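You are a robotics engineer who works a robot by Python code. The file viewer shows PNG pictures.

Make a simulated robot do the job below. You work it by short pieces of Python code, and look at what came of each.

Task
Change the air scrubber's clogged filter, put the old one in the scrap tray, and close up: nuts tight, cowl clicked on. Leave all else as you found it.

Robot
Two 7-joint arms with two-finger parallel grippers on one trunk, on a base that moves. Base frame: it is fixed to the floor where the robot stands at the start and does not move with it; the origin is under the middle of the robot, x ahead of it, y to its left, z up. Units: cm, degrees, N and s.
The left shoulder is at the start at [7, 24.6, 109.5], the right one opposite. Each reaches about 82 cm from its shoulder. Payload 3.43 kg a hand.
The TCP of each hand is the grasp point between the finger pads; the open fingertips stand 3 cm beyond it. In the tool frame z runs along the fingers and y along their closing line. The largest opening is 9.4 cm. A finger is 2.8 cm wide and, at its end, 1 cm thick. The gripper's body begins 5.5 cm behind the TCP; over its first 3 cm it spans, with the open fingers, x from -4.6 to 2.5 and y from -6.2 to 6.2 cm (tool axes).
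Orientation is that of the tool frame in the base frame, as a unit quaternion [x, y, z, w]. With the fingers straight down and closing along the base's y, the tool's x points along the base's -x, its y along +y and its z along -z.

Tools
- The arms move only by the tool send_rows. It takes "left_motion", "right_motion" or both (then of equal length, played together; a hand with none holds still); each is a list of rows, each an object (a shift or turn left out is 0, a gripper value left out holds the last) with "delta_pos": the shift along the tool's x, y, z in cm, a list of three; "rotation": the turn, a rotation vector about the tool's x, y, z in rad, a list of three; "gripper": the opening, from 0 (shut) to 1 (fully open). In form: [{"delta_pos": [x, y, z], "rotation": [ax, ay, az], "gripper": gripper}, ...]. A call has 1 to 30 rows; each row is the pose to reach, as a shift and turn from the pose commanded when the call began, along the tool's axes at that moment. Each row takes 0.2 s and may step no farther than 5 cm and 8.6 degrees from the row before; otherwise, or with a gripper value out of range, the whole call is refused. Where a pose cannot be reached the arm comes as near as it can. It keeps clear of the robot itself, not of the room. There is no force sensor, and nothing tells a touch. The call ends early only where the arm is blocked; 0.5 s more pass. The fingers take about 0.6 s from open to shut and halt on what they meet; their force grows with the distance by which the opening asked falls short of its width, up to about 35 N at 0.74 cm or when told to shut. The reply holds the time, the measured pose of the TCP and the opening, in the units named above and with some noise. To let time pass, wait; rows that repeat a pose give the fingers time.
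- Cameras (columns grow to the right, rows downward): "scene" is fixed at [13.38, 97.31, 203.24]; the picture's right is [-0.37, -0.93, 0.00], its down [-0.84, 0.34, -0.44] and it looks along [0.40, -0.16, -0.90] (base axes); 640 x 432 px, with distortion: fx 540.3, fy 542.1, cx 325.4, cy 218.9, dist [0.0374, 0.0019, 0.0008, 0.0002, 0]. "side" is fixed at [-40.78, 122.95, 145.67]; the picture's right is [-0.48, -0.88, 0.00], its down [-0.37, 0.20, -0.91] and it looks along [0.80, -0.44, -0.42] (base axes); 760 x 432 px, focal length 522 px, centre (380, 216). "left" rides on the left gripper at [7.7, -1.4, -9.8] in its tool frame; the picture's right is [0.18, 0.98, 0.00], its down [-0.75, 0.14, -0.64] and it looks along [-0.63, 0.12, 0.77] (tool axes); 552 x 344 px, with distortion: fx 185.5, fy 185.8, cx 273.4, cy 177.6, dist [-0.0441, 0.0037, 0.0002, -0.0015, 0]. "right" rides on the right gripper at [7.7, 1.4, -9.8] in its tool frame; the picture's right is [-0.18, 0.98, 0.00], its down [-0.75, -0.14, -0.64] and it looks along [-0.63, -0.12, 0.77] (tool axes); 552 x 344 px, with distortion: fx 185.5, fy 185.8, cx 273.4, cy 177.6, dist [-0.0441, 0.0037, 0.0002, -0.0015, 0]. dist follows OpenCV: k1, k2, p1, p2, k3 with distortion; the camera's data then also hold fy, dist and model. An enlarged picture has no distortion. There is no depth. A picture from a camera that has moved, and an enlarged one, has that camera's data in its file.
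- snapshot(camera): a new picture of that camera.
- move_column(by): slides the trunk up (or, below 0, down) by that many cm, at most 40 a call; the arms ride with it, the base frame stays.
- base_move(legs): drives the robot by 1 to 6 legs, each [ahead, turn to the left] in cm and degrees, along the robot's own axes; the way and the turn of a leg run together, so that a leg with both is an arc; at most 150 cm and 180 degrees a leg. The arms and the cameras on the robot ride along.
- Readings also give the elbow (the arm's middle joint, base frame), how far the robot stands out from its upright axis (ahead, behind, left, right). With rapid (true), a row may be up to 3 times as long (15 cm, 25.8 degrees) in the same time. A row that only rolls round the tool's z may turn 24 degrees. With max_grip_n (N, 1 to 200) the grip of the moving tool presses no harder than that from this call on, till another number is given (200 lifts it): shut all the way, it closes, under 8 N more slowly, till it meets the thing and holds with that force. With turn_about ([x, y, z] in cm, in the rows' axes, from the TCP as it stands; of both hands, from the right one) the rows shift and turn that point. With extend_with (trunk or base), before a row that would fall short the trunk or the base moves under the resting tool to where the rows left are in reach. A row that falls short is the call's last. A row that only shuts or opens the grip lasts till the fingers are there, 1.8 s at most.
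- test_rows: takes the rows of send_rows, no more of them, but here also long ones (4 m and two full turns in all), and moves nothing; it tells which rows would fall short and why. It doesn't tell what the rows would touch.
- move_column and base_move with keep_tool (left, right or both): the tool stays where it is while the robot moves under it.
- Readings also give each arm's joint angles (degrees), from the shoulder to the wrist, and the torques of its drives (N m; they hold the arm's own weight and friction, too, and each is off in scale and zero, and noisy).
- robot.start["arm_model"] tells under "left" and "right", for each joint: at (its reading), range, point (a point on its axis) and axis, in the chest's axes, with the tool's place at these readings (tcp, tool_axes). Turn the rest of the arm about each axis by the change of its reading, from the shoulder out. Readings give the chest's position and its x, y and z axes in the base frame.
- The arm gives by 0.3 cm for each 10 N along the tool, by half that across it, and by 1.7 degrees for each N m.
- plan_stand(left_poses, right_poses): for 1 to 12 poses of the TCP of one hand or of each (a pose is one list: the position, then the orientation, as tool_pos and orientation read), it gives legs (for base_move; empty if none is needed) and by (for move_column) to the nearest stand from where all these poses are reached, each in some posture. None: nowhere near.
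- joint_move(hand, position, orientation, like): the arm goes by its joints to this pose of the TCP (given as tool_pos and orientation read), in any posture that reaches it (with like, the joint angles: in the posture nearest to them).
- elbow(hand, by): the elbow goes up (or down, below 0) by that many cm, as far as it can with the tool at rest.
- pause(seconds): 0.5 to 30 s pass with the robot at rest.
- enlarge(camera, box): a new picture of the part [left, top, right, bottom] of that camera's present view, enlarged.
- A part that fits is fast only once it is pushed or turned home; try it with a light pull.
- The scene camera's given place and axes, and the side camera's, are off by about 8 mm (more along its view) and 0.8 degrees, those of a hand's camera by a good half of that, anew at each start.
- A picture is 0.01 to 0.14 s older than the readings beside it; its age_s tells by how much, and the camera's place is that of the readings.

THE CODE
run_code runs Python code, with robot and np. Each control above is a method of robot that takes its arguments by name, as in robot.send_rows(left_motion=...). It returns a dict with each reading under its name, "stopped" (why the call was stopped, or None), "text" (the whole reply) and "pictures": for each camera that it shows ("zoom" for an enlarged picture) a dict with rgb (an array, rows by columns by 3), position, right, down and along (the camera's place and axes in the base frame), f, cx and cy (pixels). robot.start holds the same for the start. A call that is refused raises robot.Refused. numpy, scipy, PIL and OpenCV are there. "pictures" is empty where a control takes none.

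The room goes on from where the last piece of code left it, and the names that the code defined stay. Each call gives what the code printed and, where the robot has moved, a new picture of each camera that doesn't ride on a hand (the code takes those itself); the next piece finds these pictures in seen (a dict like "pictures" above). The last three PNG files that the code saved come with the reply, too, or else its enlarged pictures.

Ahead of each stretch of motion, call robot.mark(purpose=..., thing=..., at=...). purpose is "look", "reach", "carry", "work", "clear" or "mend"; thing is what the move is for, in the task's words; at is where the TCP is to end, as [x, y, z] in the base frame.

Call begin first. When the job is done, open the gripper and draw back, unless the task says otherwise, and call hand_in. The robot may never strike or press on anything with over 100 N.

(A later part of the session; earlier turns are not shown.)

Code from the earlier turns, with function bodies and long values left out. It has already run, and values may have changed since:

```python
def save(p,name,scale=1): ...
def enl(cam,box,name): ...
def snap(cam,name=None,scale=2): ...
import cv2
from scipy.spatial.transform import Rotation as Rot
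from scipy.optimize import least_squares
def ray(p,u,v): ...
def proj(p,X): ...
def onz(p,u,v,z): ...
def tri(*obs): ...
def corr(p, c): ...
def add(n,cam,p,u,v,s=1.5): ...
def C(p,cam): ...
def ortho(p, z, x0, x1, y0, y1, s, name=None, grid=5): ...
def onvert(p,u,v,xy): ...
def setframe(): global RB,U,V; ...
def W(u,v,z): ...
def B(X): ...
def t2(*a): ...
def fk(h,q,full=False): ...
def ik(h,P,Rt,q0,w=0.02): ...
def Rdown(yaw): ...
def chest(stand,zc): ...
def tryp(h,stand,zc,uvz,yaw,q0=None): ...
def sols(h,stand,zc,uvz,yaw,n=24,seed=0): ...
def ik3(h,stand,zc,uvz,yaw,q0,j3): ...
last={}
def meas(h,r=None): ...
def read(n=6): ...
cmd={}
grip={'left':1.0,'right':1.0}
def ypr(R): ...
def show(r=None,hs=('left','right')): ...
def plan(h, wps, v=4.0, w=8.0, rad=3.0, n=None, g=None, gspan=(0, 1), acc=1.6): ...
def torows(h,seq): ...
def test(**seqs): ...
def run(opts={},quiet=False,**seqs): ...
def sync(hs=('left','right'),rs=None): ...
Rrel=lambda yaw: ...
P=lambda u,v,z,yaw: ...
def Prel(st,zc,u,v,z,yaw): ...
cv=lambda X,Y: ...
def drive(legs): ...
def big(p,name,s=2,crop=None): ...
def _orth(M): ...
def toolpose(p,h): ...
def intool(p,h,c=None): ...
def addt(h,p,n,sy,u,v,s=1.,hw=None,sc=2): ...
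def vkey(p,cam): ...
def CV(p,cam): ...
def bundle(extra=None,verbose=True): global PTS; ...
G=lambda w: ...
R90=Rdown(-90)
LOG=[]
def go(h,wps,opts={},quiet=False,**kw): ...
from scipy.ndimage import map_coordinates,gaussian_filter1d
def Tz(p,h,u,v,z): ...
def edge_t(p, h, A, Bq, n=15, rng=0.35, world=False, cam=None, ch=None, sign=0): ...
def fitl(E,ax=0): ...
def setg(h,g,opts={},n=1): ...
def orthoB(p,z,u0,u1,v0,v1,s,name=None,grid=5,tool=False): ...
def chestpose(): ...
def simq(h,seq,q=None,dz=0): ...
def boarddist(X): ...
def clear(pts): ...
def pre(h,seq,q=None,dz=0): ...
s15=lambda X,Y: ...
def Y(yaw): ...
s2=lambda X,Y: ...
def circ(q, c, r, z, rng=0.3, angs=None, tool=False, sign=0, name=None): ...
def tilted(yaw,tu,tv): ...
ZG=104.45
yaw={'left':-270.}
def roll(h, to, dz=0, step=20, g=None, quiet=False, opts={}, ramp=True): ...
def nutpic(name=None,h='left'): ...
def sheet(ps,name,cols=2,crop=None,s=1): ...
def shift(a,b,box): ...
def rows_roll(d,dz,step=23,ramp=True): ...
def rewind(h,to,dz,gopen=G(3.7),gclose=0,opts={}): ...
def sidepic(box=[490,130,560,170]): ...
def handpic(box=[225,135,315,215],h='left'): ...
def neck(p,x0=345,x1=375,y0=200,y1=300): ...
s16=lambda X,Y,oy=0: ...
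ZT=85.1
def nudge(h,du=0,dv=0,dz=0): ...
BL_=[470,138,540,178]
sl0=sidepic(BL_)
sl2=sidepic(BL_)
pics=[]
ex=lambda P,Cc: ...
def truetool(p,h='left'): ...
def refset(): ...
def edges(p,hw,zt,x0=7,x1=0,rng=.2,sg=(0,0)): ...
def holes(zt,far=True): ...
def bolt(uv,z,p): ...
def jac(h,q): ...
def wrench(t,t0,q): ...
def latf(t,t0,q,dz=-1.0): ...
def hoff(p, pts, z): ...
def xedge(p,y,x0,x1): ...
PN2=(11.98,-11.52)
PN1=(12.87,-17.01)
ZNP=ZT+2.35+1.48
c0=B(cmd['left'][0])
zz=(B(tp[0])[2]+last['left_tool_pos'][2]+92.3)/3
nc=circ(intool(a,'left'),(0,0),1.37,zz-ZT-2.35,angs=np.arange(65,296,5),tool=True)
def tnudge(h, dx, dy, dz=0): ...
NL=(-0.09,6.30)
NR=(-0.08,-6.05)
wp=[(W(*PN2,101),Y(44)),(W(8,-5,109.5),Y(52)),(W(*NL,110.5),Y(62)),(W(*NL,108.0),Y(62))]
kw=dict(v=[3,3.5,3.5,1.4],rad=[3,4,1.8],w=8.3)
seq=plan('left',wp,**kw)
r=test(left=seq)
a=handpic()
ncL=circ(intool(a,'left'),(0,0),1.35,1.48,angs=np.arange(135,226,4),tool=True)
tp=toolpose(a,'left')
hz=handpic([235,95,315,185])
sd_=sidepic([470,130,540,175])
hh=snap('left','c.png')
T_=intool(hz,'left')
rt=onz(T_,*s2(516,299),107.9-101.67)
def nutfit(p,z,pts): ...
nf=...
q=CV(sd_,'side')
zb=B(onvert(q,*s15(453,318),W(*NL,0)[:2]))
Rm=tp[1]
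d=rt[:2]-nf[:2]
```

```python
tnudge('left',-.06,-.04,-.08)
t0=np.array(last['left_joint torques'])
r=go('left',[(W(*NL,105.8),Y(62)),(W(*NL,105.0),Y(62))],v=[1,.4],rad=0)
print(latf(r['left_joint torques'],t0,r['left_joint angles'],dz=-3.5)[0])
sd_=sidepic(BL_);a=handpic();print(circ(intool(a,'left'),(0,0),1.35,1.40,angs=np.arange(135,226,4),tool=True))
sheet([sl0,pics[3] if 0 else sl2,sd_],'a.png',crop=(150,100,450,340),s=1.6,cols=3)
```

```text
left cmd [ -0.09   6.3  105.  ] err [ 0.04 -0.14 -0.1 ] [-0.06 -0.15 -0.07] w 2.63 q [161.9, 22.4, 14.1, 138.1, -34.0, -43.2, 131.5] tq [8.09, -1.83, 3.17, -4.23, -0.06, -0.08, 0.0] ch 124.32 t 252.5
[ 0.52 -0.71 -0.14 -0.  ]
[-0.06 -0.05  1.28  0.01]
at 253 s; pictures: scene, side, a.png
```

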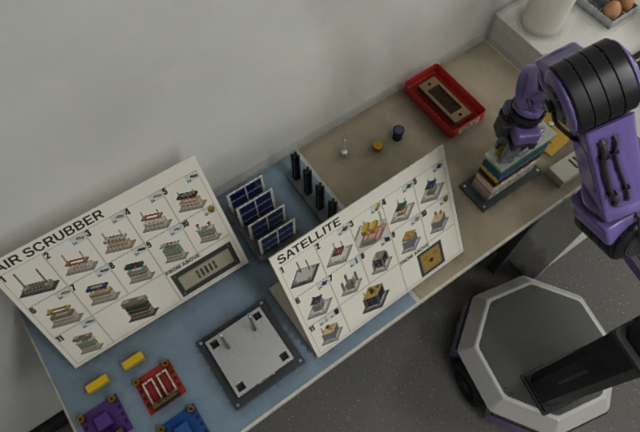

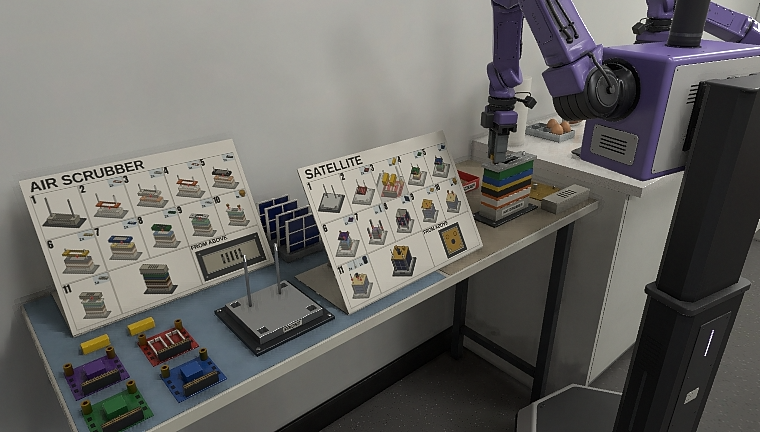

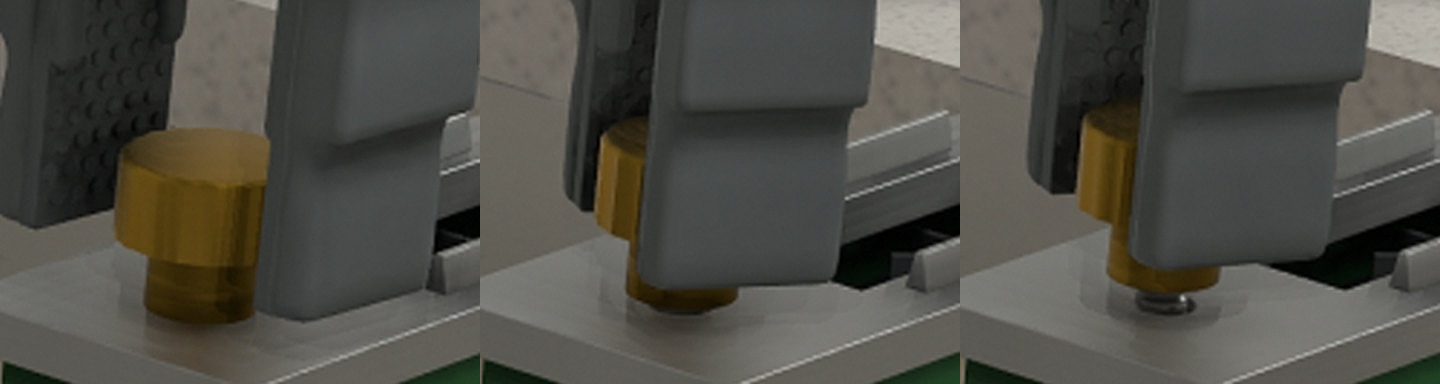

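```python
o=simq('left',[(W(*NL,104.7),Y(a_),None) for a_ in np.arange(62,-290,-9)]);print(o[-2][0].round(0),min(clear(a_[2]) for a_ in o))
r=robot.test_rows(left_motion=rows_roll(-342,-0.3));print(r['text']);assert 'every row' in r['text']
robot.mark(purpose='work',thing='left nut',at=[float(x) for x in W(*NL,104.4)])
go('left',[(W(*NL,104.75),Y(62))],v=.4)
s0_=sidepic(BL_)
roll('left',-280,dz=-0.12,step=22);turnedL=342
s1_=sidepic(BL_)
sheet([sl0,s0_,s1_],'a.png',crop=(150,100,450,340),s=1.6,cols=3)
```

```text
[ 119.   67.   59.  138.  -57.  -95. -171.] 9.4
every row is in reach
left cmd [ -0.09   6.3  104.75] err [ 0.04 -0.14  0.15] [-0.06 -0.15 -0.07] w 2.63 q [161.7, 22.4, 14.1, 137.8, -33.9, -43.3, 131.3] tq [6.91, -1.25, 2.19, -3.56, 0.0, -0.13, -0.05] ch 124.5 t 253.1
yaw -280 cmd [ -0.09   6.3  104.63] err [ 0.16 -0.1   0.39] [-0.03 -0.16  0.54] w 2.63 q [121.8, 65.9, 56.6, 137.9, -56.6, -93.3, -171.9] tq [6.78, -2.88, 5.42, -0.12, 0.35, -0.03, -0.05] t 257.1 None
at 257 s; pictures: scene, side, a.png
```

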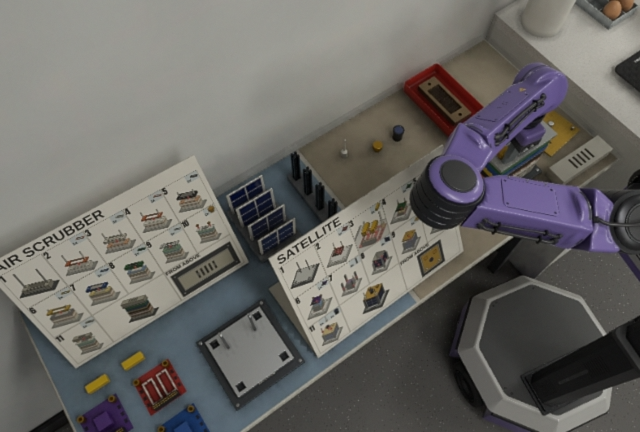

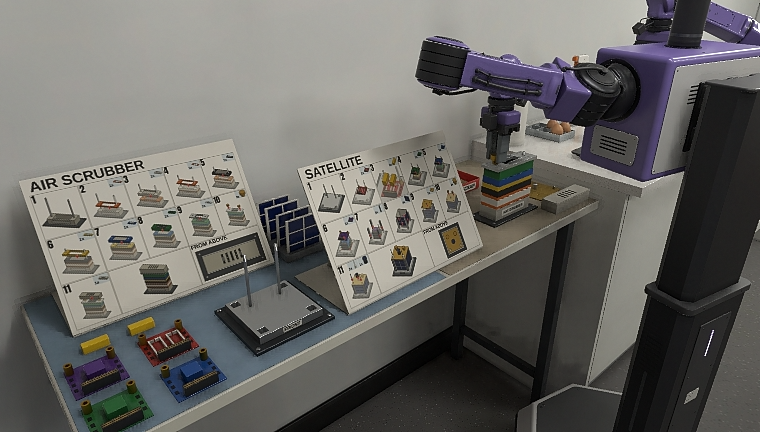

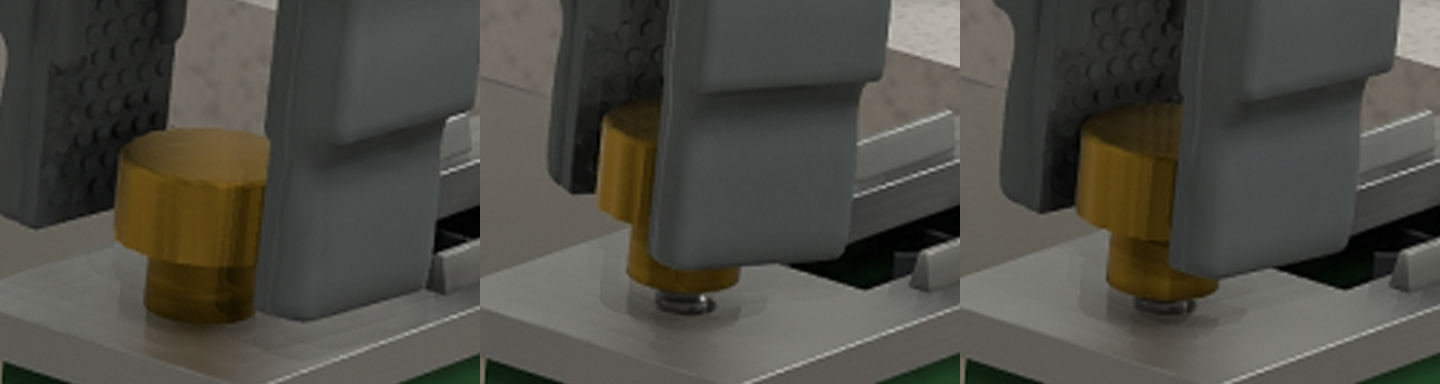

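```python
r=robot.test_rows(left_motion=rows_roll(355,0.2));print(r['text']);assert 'every row' in r['text']
pics=[]
rewind('left',75,0.2);roll('left',-272,dz=-0.12,step=22);turnedL+=347;pics.append(sidepic(BL_))
rewind('left',75,0.0);roll('left',-272,dz=-0.12,step=22);turnedL+=347;pics.append(sidepic(BL_))
rewind('left',75,0.0);roll('left',-185,dz=-0.09,step=22);turnedL+=260;pics.append(sidepic(BL_))
print(turnedL)
sheet([sl0]+pics,'a.png',crop=(150,100,450,340),s=1.6,cols=2)
```

```text
every row is in reach
regrip 75 cmd [ -0.09   6.3  104.83] err [ 0.15 -0.11  0.14] w 2.63 q [162.0, 20.6, 13.5, 137.8, -31.7, -41.7, 141.8] clear 14.5 t 262.0 None
yaw -272 cmd [ -0.09   6.3  104.71] err [ 0.1  -0.06 -0.06] [-0.09 -0.07 -0.24] w 2.63 q [119.9, 66.1, 58.0, 137.9, -57.2, -93.8, -163.9] tq [7.95, -2.36, 6.94, 0.22, 0.55, 0.15, -0.04] t 266.1 None
regrip 75 cmd [ -0.09   6.3  104.71] err [ 0.09 -0.07 -0.01] w 2.63 q [161.2, 21.9, 14.0, 137.6, -33.3, -42.8, 143.6] clear 14.3 t 271.0 None
yaw -272 cmd [ -0.09   6.3  104.59] err [ 0.16 -0.06 -0.17] [-0.14  0.18  0.01] w 2.63 q [119.4, 66.3, 58.2, 137.7, -57.3, -93.9, -164.0] tq [7.96, -2.05, 6.44, -0.54, -0.02, -0.29, -0.04] t 275.1 None
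regrip 75 cmd [ -0.09   6.3  104.59] err [ 0.17 -0.06 -0.12] w 2.63 q [160.7, 23.5, 14.5, 137.7, -35.5, -43.8, 145.9] clear 14.2 t 280.2 None
yaw -185 cmd [ -0.09   6.3  104.5 ] err [ 0.14 -0.03 -0.01] [-0.11  0.02 -0.2 ] w 2.63 q [127.8, 63.6, 49.1, 137.9, -57.9, -88.2, -79.6] tq [8.06, -3.14, 6.9, 0.18, 0.44, -0.05, -0.05] t 283.4 None
1296
at 283 s; pictures: scene, side, a.png
```

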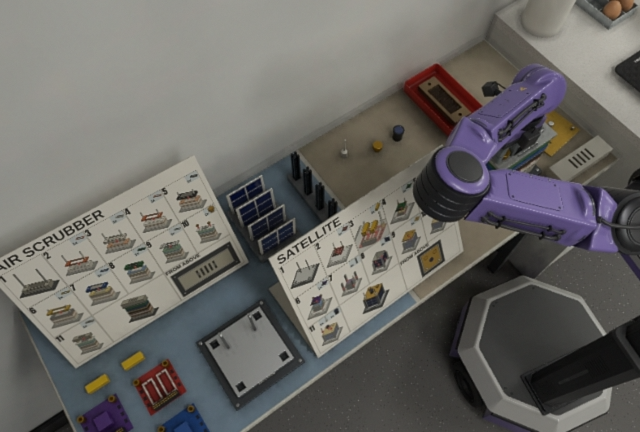

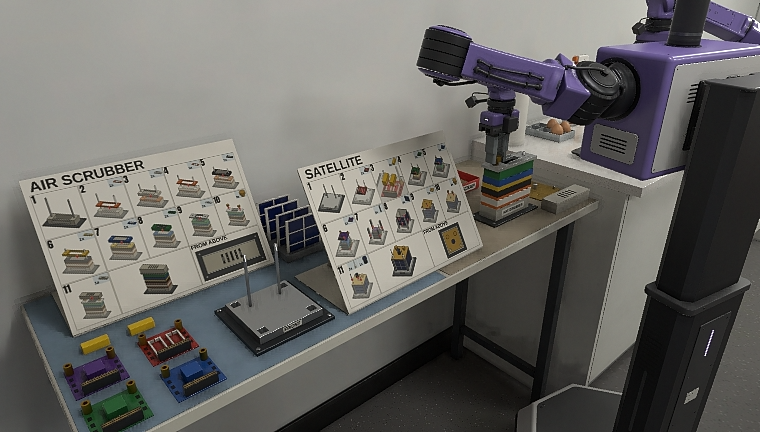

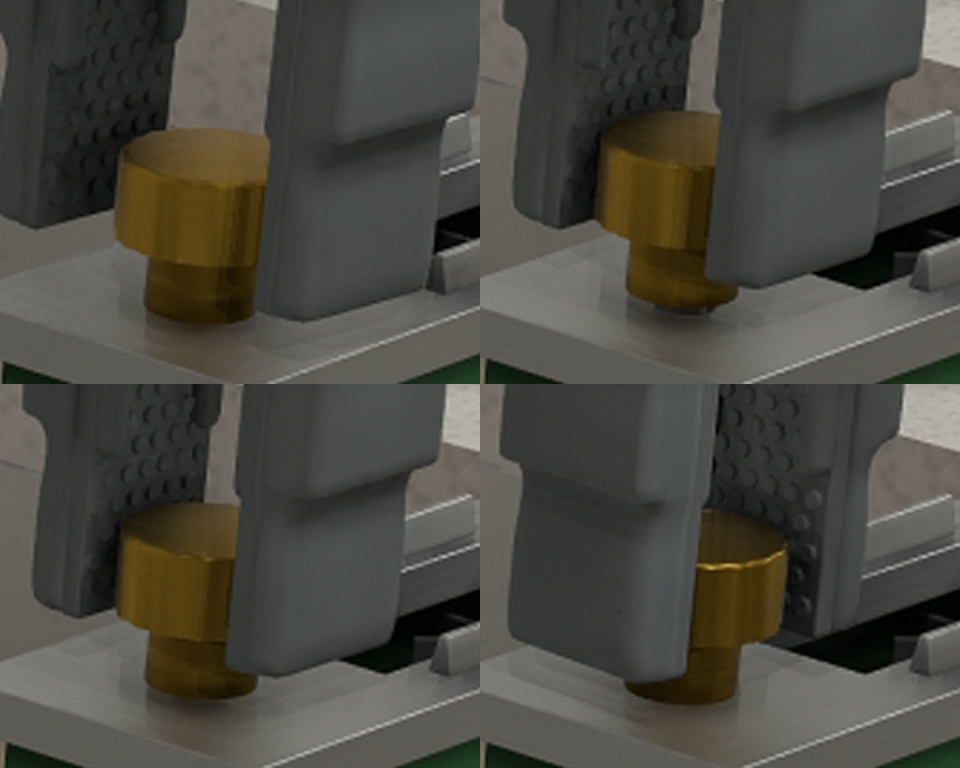

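```python
r=roll('left',-272,dz=-0.03,step=22);turnedL+=87
hp=[handpic()]
if abs(r['left_joint torques'][6])<.2:
    rewind('left',-60,0.0);hp.append(handpic())
    for i in range(6):
        r=roll('left',yaw['left']-30,step=15,ramp=False);turnedL+=30;hp.append(handpic())
        if abs(r['left_joint torques'][6])>.2: break
print(turnedL)
sheet(hp[-4:],'a.png');sheet([sl0,sidepic(BL_)],'b.png',crop=(150,100,450,340),s=1.6,cols=2)
```

```text
yaw -272 cmd [ -0.09   6.3  104.47] err [ 0.12 -0.12 -0.06] [-0.23  0.11  0.33] w 2.63 q [118.2, 66.4, 59.0, 137.8, -57.8, -94.0, -163.5] tq [9.26, -1.74, 7.94, -0.61, 0.08, -0.2, -0.09] t 285.0 None
regrip -60 cmd [ -0.09   6.3  104.47] err [ 0.11 -0.02 -0.11] w 2.65 q [144.3, 53.3, 32.1, 138.0, -55.6, -73.8, 38.4] clear 13.3 t 289.1 None
yaw -90 cmd [ -0.09   6.3  104.47] err [ 0.08 -0.02 -0.12] [-0.27 -0.22  0.21] w 2.65 q [140.1, 57.0, 36.4, 138.0, -56.7, -78.3, 10.9] tq [8.79, -3.18, 7.01, -0.99, 0.28, -0.36, -0.14] t 290.2 None
yaw -120 cmd [ -0.09   6.3  104.47] err [ 0.07 -0.01 -0.13] [-0.21 -0.09  0.37] w 2.65 q [135.8, 59.8, 40.7, 138.0, -57.5, -82.0, -17.1] tq [9.17, -2.95, 7.46, -1.31, 0.26, -0.37, -0.19] t 291.2 None
yaw -150 cmd [ -0.09   6.3  104.47] err [ 0.06  0.   -0.14] [-0.11 -0.02  0.53] w 2.65 q [132.3, 61.7, 44.6, 138.0, -57.5, -85.1, -45.3] tq [8.95, -4.12, 8.0, -0.35, 0.57, -0.02, -0.3] t 292.2 None
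1473
at 292 s; pictures: scene, side, a.png, b.png
```

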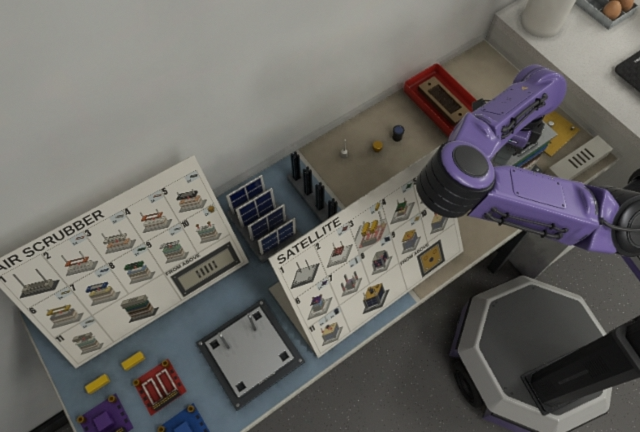

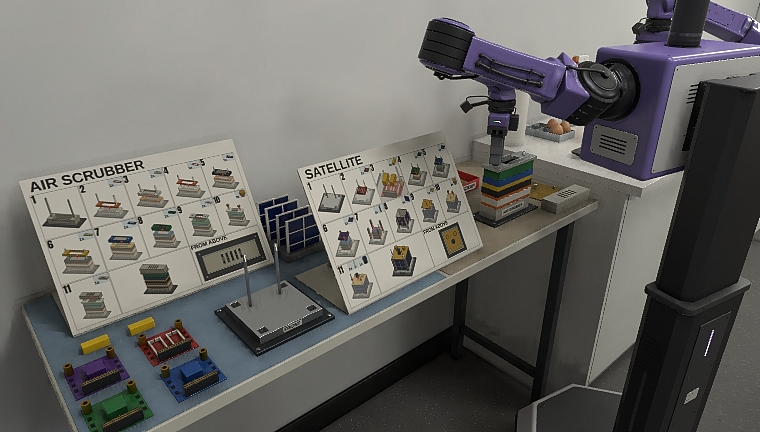

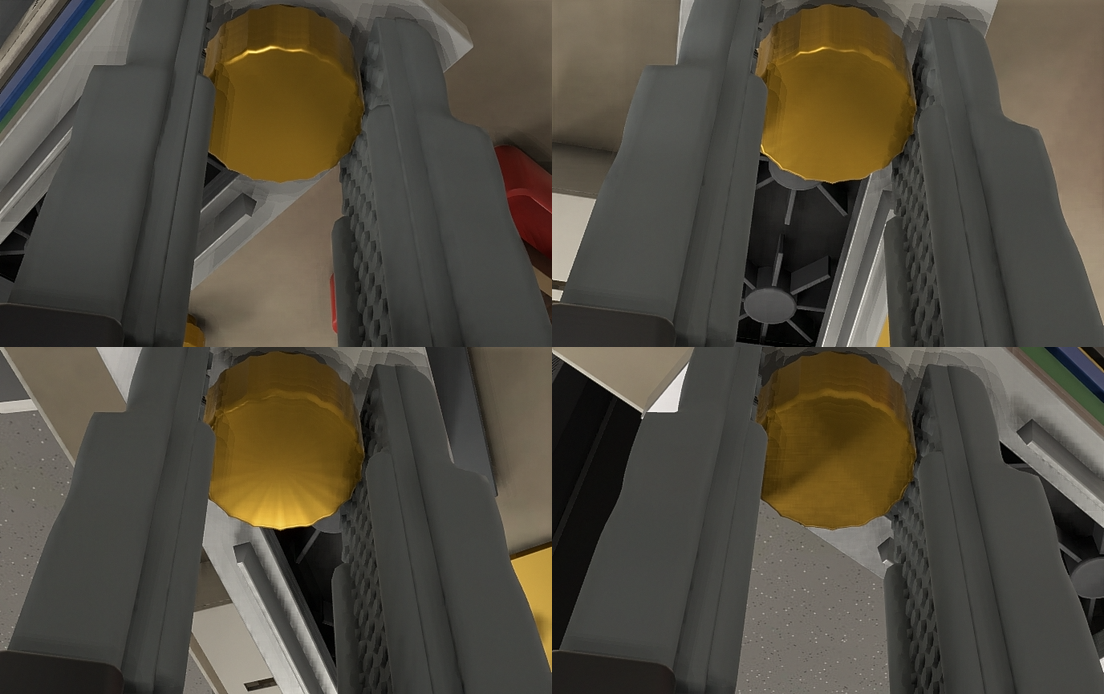

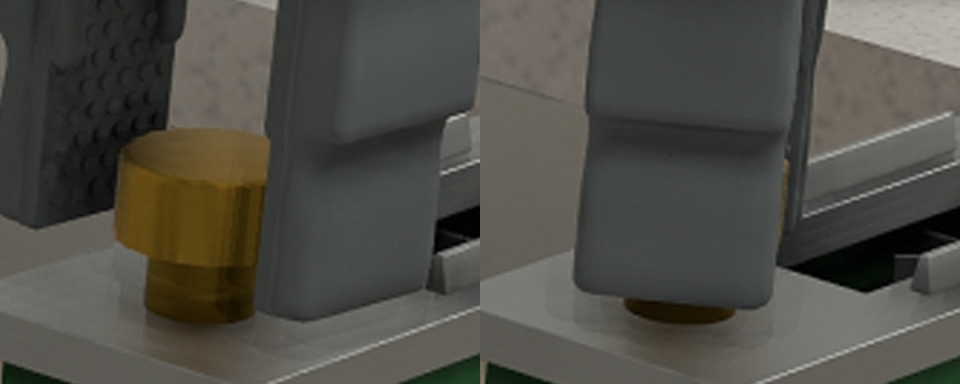

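```python
def knurl(p):
    # phase (deg) of the knurl on the far rim, in the hand's frame
    q=intool(p,'left');b=cv2.cvtColor(p['rgb'],cv2.COLOR_RGB2LAB)[...,2].astype(float);A=np.radians(np.arange(135,226,1.));rs=np.linspace(1.1,1.7,121);R_=[]
    for a_ in A:
        uv=proj(q,np.c_[rs*np.cos(a_),rs*np.sin(a_),np.full(len(rs),1.45)]);v=map_coordinates(b,[uv[:,1],uv[:,0]],order=1);R_.append(rs[np.argmin(gaussian_filter1d(v,2,order=1))])
    R_=np.array(R_);R_-=np.polyval(np.polyfit(A,R_,2),A);best=max(((abs((R_*np.exp(1j*n_*A)).mean()),n_) for n_ in(16,18,20)));return round(np.degrees(np.angle((R_*np.exp(18j*A)).mean()))/18,1),best[1]
print([knurl(p) for p in hp[-4:]])
hq=[]
for i in range(4):
    r=roll('left',yaw['left']-15,step=15,ramp=False);turnedL+=15;p=handpic();hq.append(p);print(turnedL,knurl(p))
    if abs(r['left_joint torques'][6])>.5: break
sheet(hq,'a.png')
```

```text
[(np.float64(8.2), 16), (np.float64(8.3), 18), (np.float64(8.1), 18), (np.float64(7.9), 18)]
yaw -165 cmd [ -0.09   6.3  104.47] err [ 0.12  0.06 -0.1 ] [-0.23 -0.    0.7 ] w 2.65 q [130.9, 62.2, 46.0, 137.9, -57.6, -86.0, -59.8] tq [8.32, -3.63, 7.54, -0.32, 0.31, 0.21, -0.31] t 293.0 None
1488 (np.float64(7.7), 16)
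yaw -180 cmd [ -0.09   6.3  104.47] err [ 0.11  0.06 -0.1 ] [-0.11  0.01  0.56] w 2.65 q [129.6, 62.8, 47.3, 138.0, -57.7, -87.0, -74.4] tq [9.35, -3.38, 8.51, -0.67, 0.13, 0.2, -0.36] t 293.8 None
1503 (np.float64(7.2), 16)
yaw -195 cmd [ -0.09   6.3  104.47] err [ 0.08  0.08 -0.1 ] [-0.08  0.14  0.74] w 2.64 q [126.3, 63.9, 50.5, 137.9, -57.8, -89.1, -88.2] tq [9.61, -3.36, 9.04, -0.54, -0.02, 0.24, -0.37] t 294.6 None
1518 (np.float64(4.1), 16)
yaw -210 cmd [ -0.09   6.3  104.47] err [ 0.08  0.11 -0.1 ] [0.15 0.07 0.78] w 2.64 q [125.2, 64.3, 51.7, 137.9, -57.8, -90.0, -102.7] tq [9.33, -3.27, 8.67, -0.31, 0.1, 0.32, -0.42] t 295.4 None
1533 (np.float64(2.8), 16)
at 295 s; pictures: scene, side, a.png
```

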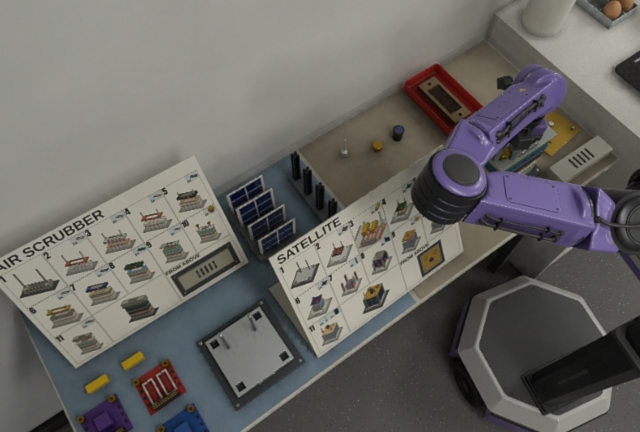

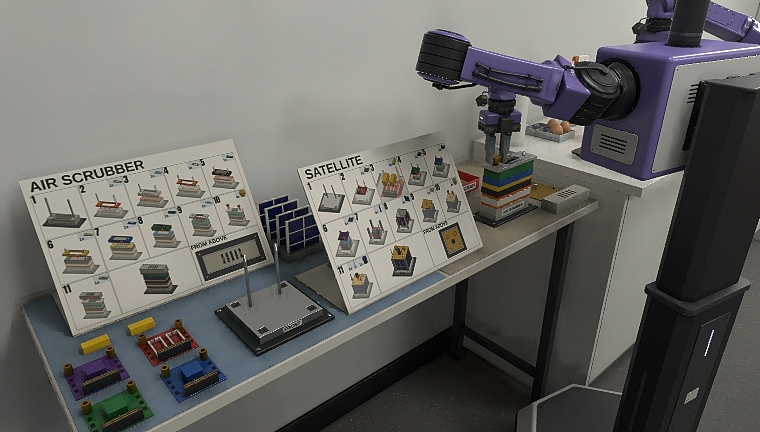

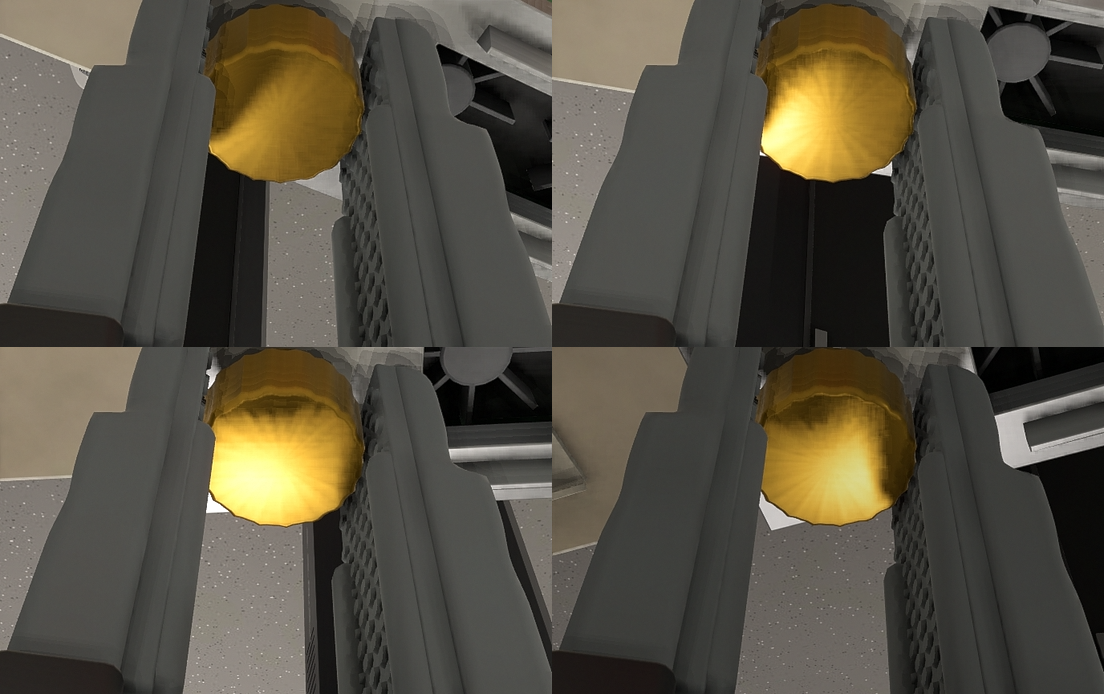

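```python
import inspect
print(cmd['left'], yaw, grip)
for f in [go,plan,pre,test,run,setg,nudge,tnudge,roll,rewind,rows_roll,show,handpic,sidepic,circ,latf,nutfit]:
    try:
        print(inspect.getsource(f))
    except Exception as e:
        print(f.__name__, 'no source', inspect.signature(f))
show()
```

```text
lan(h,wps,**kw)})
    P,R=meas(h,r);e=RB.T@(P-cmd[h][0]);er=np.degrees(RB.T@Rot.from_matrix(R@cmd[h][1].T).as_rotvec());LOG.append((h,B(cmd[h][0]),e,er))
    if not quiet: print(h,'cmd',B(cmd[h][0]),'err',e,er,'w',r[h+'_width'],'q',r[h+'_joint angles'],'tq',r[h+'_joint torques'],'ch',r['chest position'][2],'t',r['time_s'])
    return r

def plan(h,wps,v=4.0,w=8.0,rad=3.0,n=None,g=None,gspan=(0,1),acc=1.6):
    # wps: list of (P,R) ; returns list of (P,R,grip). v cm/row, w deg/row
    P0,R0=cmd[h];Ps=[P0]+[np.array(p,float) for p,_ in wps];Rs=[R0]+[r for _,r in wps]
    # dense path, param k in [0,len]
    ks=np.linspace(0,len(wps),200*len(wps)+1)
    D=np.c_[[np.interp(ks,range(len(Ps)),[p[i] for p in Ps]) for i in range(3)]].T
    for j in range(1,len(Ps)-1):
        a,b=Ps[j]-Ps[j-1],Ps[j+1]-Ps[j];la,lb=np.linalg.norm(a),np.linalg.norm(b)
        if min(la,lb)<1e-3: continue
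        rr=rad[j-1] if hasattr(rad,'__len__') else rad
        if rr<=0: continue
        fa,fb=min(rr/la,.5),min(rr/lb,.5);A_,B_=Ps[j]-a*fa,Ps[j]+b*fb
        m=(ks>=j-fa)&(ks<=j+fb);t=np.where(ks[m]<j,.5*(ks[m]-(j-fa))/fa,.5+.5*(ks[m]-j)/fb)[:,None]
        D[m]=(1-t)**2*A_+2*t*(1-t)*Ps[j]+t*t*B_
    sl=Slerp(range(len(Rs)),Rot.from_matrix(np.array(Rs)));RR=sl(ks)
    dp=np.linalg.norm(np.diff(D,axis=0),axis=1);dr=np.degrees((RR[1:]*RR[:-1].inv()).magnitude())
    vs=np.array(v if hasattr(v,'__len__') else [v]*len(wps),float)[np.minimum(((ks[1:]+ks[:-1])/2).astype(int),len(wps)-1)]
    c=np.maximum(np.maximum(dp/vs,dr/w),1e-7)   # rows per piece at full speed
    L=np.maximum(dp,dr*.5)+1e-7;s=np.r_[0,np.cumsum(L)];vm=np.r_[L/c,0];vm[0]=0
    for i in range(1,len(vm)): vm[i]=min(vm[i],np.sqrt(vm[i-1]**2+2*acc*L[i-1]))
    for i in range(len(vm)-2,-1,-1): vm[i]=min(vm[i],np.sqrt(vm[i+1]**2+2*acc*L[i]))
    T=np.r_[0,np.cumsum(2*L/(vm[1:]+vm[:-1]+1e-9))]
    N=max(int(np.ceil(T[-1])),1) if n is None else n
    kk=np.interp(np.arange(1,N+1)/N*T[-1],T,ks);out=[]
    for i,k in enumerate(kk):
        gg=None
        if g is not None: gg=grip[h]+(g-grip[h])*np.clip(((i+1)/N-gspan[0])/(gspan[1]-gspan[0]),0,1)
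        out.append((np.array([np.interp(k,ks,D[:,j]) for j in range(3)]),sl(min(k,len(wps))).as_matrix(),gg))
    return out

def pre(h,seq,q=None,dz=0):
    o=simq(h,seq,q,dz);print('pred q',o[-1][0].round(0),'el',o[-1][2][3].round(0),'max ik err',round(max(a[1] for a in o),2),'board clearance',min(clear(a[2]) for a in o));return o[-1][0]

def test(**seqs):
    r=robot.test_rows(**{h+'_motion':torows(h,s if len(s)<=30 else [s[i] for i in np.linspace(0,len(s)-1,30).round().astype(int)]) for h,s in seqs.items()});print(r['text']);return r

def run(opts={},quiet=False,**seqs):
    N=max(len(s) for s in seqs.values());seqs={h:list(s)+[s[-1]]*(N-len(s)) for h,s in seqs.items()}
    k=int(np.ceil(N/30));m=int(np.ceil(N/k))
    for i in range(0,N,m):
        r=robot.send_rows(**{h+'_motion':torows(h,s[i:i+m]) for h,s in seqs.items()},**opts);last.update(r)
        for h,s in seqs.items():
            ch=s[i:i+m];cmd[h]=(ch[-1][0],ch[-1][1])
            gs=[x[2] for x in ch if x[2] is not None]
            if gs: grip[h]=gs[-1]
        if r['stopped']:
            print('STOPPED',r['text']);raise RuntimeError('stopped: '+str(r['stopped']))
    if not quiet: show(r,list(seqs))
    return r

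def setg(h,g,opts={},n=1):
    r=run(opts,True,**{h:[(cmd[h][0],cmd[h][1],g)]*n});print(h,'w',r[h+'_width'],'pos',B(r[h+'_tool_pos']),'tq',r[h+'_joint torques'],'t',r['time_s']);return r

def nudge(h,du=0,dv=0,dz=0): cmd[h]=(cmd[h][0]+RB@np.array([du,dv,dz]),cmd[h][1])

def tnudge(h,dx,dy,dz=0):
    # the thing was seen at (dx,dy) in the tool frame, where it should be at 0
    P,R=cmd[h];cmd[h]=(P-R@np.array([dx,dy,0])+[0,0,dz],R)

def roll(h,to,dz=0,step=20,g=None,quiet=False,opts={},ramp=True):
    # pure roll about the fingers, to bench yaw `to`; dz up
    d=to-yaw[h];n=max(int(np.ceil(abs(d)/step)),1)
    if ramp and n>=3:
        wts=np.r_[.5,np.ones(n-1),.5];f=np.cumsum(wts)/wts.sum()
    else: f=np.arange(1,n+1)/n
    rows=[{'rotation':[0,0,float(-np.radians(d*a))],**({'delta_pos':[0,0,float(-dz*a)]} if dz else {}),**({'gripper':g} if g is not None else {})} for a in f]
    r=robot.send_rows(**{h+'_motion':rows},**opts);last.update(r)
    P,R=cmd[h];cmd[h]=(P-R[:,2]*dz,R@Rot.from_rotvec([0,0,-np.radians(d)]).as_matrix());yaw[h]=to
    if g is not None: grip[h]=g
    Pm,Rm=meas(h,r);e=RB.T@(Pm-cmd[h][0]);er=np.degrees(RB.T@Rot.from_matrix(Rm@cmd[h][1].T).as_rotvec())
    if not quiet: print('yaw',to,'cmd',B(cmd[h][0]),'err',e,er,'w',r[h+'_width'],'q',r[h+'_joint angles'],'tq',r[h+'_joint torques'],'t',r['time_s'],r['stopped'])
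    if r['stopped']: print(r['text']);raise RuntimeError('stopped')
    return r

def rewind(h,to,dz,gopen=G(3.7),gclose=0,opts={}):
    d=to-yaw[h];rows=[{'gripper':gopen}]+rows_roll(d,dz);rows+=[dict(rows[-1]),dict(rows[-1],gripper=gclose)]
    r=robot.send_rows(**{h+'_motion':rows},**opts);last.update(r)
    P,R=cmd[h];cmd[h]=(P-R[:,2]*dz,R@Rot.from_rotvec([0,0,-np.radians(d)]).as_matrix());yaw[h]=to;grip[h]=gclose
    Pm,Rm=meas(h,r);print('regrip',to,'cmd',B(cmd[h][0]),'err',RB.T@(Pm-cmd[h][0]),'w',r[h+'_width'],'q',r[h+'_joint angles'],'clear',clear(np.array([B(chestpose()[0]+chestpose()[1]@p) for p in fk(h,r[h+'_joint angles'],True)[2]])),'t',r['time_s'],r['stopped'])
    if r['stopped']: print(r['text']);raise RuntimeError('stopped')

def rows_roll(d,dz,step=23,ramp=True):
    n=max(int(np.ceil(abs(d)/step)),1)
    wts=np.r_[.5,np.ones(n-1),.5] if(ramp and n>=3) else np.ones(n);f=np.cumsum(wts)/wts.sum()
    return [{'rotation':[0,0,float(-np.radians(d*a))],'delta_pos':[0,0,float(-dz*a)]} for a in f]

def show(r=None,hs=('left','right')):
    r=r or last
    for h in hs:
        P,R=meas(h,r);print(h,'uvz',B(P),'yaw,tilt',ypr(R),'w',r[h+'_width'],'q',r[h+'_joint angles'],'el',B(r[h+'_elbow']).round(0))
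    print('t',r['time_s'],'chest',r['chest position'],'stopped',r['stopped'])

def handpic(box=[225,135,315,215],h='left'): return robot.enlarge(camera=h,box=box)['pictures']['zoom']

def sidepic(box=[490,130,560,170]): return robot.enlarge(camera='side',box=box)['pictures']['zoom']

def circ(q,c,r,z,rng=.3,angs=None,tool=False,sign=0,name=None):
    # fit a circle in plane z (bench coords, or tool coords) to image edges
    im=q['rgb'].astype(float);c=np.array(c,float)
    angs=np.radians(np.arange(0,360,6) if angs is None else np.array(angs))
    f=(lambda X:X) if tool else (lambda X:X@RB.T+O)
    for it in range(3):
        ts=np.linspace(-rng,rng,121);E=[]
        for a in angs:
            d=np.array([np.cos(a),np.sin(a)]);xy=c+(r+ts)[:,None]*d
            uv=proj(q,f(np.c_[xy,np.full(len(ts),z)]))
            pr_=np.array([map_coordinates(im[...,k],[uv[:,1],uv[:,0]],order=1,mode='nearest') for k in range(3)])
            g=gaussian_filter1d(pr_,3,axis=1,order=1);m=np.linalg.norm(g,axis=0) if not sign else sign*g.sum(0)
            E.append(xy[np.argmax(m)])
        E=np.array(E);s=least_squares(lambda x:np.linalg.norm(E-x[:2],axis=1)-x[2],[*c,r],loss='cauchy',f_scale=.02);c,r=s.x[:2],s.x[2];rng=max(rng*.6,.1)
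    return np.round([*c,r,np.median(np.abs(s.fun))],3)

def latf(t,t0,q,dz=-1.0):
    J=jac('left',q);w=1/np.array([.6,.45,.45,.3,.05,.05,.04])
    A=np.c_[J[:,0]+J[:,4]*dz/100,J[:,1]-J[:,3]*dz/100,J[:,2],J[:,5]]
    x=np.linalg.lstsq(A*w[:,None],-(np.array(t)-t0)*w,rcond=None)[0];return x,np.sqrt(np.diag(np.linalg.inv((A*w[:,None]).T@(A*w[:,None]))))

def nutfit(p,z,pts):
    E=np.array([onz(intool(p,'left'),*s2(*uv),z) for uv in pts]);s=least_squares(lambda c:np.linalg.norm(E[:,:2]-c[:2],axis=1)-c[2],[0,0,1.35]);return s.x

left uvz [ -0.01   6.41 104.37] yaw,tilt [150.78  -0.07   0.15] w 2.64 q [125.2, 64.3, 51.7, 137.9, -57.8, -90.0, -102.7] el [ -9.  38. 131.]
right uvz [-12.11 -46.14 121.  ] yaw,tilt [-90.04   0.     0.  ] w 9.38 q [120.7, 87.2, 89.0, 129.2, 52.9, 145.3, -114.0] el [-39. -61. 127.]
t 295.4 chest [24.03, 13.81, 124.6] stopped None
at 295 s; pictures: none, as the robot has not moved
```

```python
pa=handpic()
robot.mark(purpose="work",thing="left nut",at=[float(x) for x in cmd['left'][0]])
r=roll('left',-230,dz=0,step=10,ramp=False)
pb=handpic()
sheet([pa,pb],'k.png',2)
```

```text
yaw -230 cmd [ -0.09   6.3  104.47] err [ 0.14  0.09 -0.1 ] [0.22 0.14 0.84] w 2.64 q [123.6, 64.5, 53.3, 137.7, -57.7, -91.0, -122.1] tq [9.87, -2.89, 8.62, -0.17, -0.13, 0.13, -0.44] t 296.3 None
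at 296 s; pictures: scene, side, k.png
```

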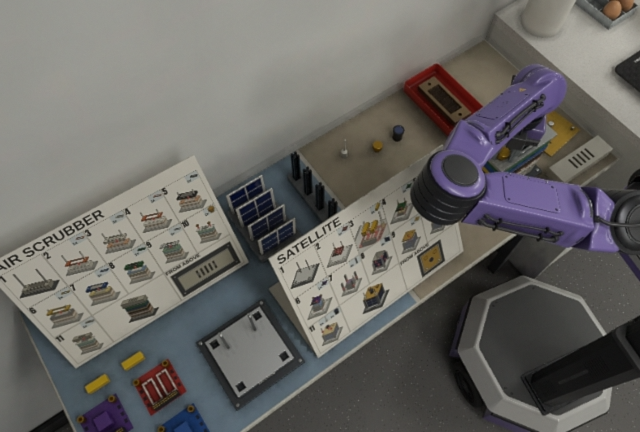

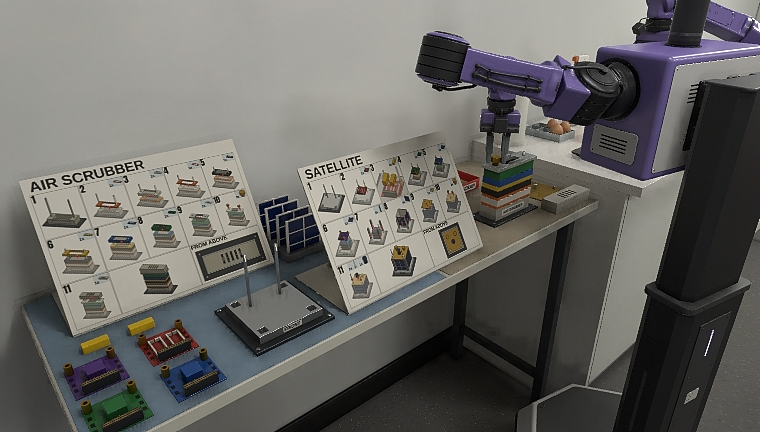

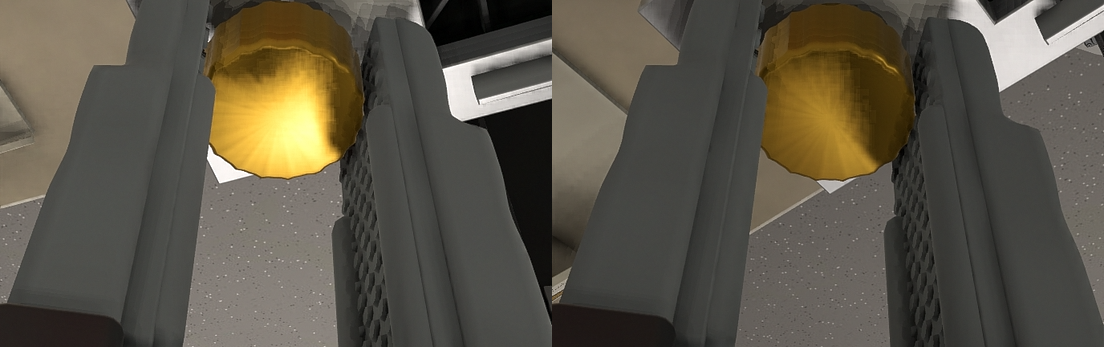

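```python
print(knurl(pa),knurl(pb))
print(PN1,ZNP,NR,ZG, G(4.2))
pz=robot.enlarge(camera='scene',box=[470,90,630,200])['pictures']['zoom']
big(pz,'a.png',1)
```

```text
(np.float64(2.9), 16) (np.float64(1.2), 16)
(12.87, -17.01) 88.92999999999999 (-0.08, -6.05) 104.45 0.44680851063829785
at 296 s; pictures: a.png
```

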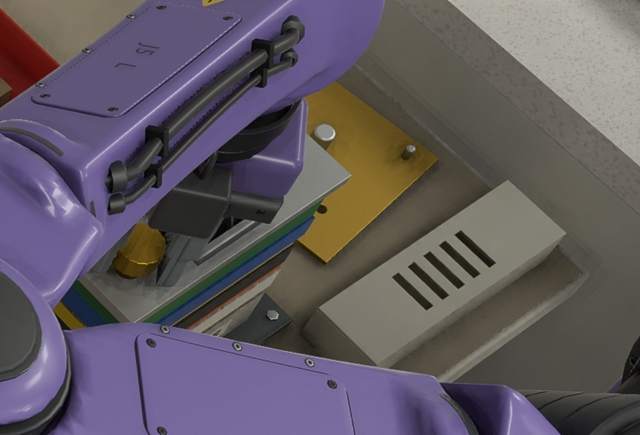

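```python
def knurl16(p):
    q=intool(p,'left');b=cv2.cvtColor(p['rgb'],cv2.COLOR_RGB2LAB)[...,2].astype(float);A=np.radians(np.arange(135,226,1.));rs=np.linspace(1.1,1.7,121);R_=[]
    for a_ in A:
        uv=proj(q,np.c_[rs*np.cos(a_),rs*np.sin(a_),np.full(len(rs),1.45)]);v=map_coordinates(b,[uv[:,1],uv[:,0]],order=1);R_.append(rs[np.argmin(gaussian_filter1d(v,2,order=1))])
    R_=np.array(R_);R_-=np.polyval(np.polyfit(A,R_,2),A);c=(R_*np.exp(16j*A)).mean();return round(np.degrees(np.angle(c))/16,1),round(abs(c),4)
print(knurl16(pa),knurl16(pb))
r=roll('left',-246,dz=0,step=8,ramp=False)
pc=handpic();print(knurl16(pc))
sheet([pb,pc],'k.png',2)
```

```text
(np.float64(3.5), np.float64(0.0078)) (np.float64(1.4), np.float64(0.0078))
yaw -246 cmd [ -0.09   6.3  104.47] err [ 0.14  0.11 -0.1 ] [-0.02  0.16  1.  ] w 2.64 q [121.1, 65.6, 56.3, 137.8, -57.4, -92.9, -137.4] tq [9.63, -2.74, 8.81, 0.16, 0.11, 0.15, -0.5] t 297.4 None
(np.float64(-0.2), np.float64(0.0074))
at 297 s; pictures: scene, side, k.png
```

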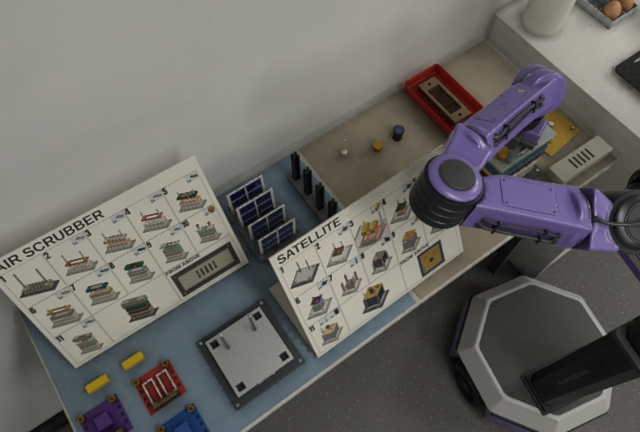

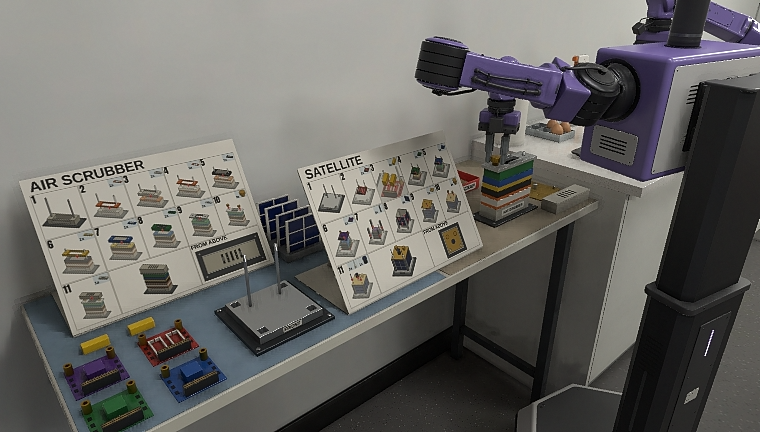

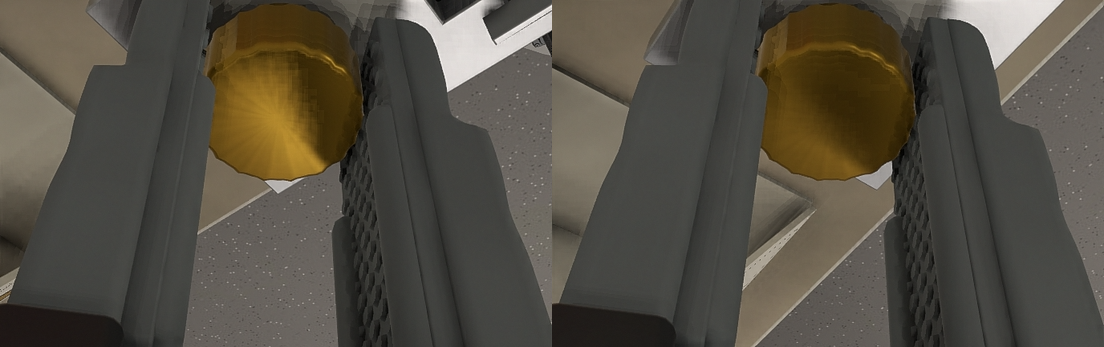

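```python
wp=[(W(-0.09,6.3,108.6),Y(-225)),(W(6,-5,108.8),Y(-95)),(W(*PN1,103),Y(35)),(W(*PN1,92.3),Y(42))]
seq=plan('left',wp,v=4,w=20,rad=[1.5,3,4])
print(len(seq));pre('left',seq);test(left=seq)
for P,R,_ in seq: print(B(P),ypr(R)[0])
```

```text
23
pred q [118. -22.  17.  75.   5. -48.  99.] el [ -5.  -0. 135.] max ik err 0.0 board clearance 11.8
left hand would fall short: row 13, 14, 15, 16, 17, 18, 19, 20, 21, 22, 23 (row 13: joint 6, 7 at its end (1 is at the shoulder); short by 0.6 cm and 93.0 degrees; another posture of the arm reaches the last pose; with extend_with the robot looks for a place from which the rows are in reach)
[ -0.09   6.3  104.76] 115.47945512625266
[ -0.09   6.3  105.63] 119.91733342372564
[ -0.09   6.3  107.09] 127.31379411084468
[  0.16   5.84 108.35] 137.66933280920347
[  0.66   4.91 108.62] 150.98338609448302
[  1.42   3.5  108.65] 167.25556023849342
[  2.3    1.86 108.68] -173.88399658923566
[  3.21   0.19 108.71] -154.653099853103
[  4.11  -1.49 108.74] -135.4222031169702
[  5.01  -3.15 108.74] -116.1913063808375
[  5.9   -4.78 108.53] -96.96040964470461
[  6.91  -6.59 108.  ] -77.7295129085718
[  7.93  -8.37 107.17] -58.498616172439064
[  8.95 -10.15 106.31] -39.267719436306216
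[  9.96 -11.93 105.46] -20.036822700173364
[ 10.92 -13.6  104.65] -1.921310992822948
[ 11.66 -14.89 103.88] 13.261529530325143
[ 12.13 -15.71 103.1 ] 25.4857769943819
[ 12.41 -16.2  102.41] 34.75068033052204
[ 12.87 -17.01  98.84] 37.722481158392725
[ 12.87 -17.01  95.26] 40.06442515769696
[ 12.87 -17.01  93.04] 41.516022234248865
[ 12.87 -17.01  92.3 ] 42.000000000000014
at 297 s; pictures: scene, side
```

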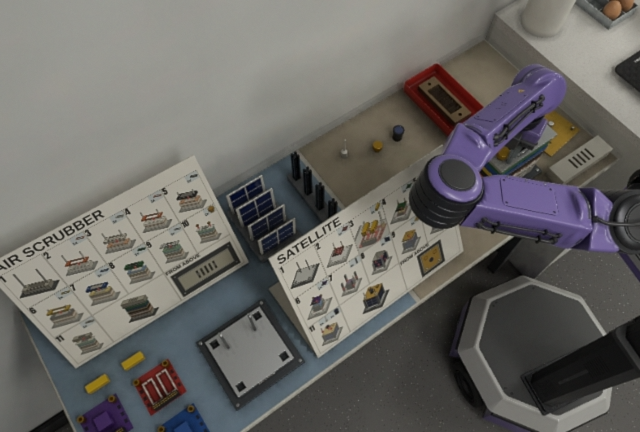

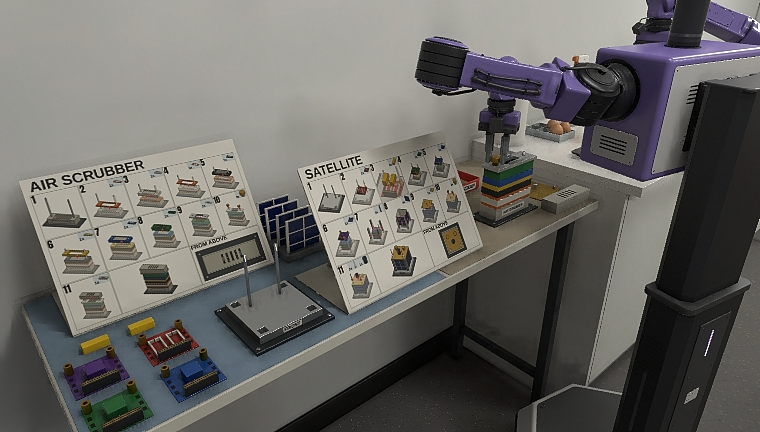

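```python
def torows(h,seq):
    P0,R0=cmd[h];rows=[];pv=np.zeros(3)
    for P,R,g in seq:
        rv=Rot.from_matrix(R0.T@R).as_rotvec();n=np.linalg.norm(rv)
        if n>1e-6:
            rv=min((rv/n*(n+2*np.pi*k) for k in(-1,0,1)),key=lambda a:np.linalg.norm(a-pv))
        pv=rv
        d={'delta_pos':[float(x) for x in R0.T@(P-P0)],'rotation':[float(x) for x in rv]}
        if g is not None: d['gripper']=float(np.clip(g,0,1))
        rows.append(d)
    return rows
r=test(left=seq)
for a in simq('left',seq): print(a[0].round(0),a[2][3].round(0),clear(a[2]))
print([ (l[1].round(1),l[2].round(2)) for l in LOG if abs(l[1][0]-12.87)<1 and l[1][1]<-15])
```

```text
every row is in reach
[ 122.   65.   56.  138.  -57.  -93. -136.] [ -9.  38. 131.] 11.8
[ 123.   65.   56.  138.  -55.  -94. -132.] [ -9.  38. 131.] 12.4
[ 126.   65.   56.  138.  -51.  -95. -125.] [ -9.  38. 132.] 13.5
[ 129.   64.   56.  137.  -48.  -95. -114.] [ -9.  38. 133.] 14.6
[ 131.   60.   55.  135.  -48.  -93. -102.] [ -8.  37. 134.] 15.1
[132.  56.  54. 132. -47. -90. -87.] [ -7.  35. 135.] 15.7
[133.  50.  52. 129. -46. -85. -70.] [ -6.  33. 137.] 16.5
[135.  44.  50. 126. -44. -81. -53.] [ -6.  31. 139.] 17.6
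[136.  38.  48. 122. -42. -77. -37.] [ -5.  28. 141.] 18.9
[138.  32.  46. 119. -38. -73. -21.] [ -5.  25. 142.] 20.3
[139.  26.  43. 115. -35. -69.  -6.] [ -5.  23. 143.] 21.6
[139.  19.  41. 111. -30. -65.   9.] [ -5.  19. 144.] 22.9
[139.  13.  38. 106. -25. -62.  23.] [ -6.  16. 145.] 24.1
[139.   6.  35. 102. -19. -59.  38.] [ -6.  13. 145.] 25.2
[138.  -0.  32.  97. -13. -58.  52.] [ -6.  10. 144.] 26.4
[137.  -6.  30.  92.  -6. -57.  66.] [ -6.   7. 143.] 26.8
[135. -10.  27.  88.  -1. -57.  78.] [ -7.   5. 143.] 26.9
[134. -14.  25.  85.   3. -57.  88.] [ -7.   4. 142.] 27.0
[133. -16.  23.  83.   6. -57.  95.] [ -7.   3. 141.] 27.0
[127. -19.  21.  79.   6. -54.  97.] [ -6.   1. 139.] 26.2
[123. -20.  19.  77.   5. -51.  98.] [ -5.   0. 137.] 25.4
[119. -21.  17.  76.   5. -49.  99.] [ -5.  -0. 135.] 24.9
[118. -22.  17.  75.   5. -48.  99.] [ -5.  -0. 135.] 24.7
[(array([ 12.7, -17. ,  89.1]), array([0.25, 0.02, 0.07]))]
at 297 s; pictures: scene, side
```

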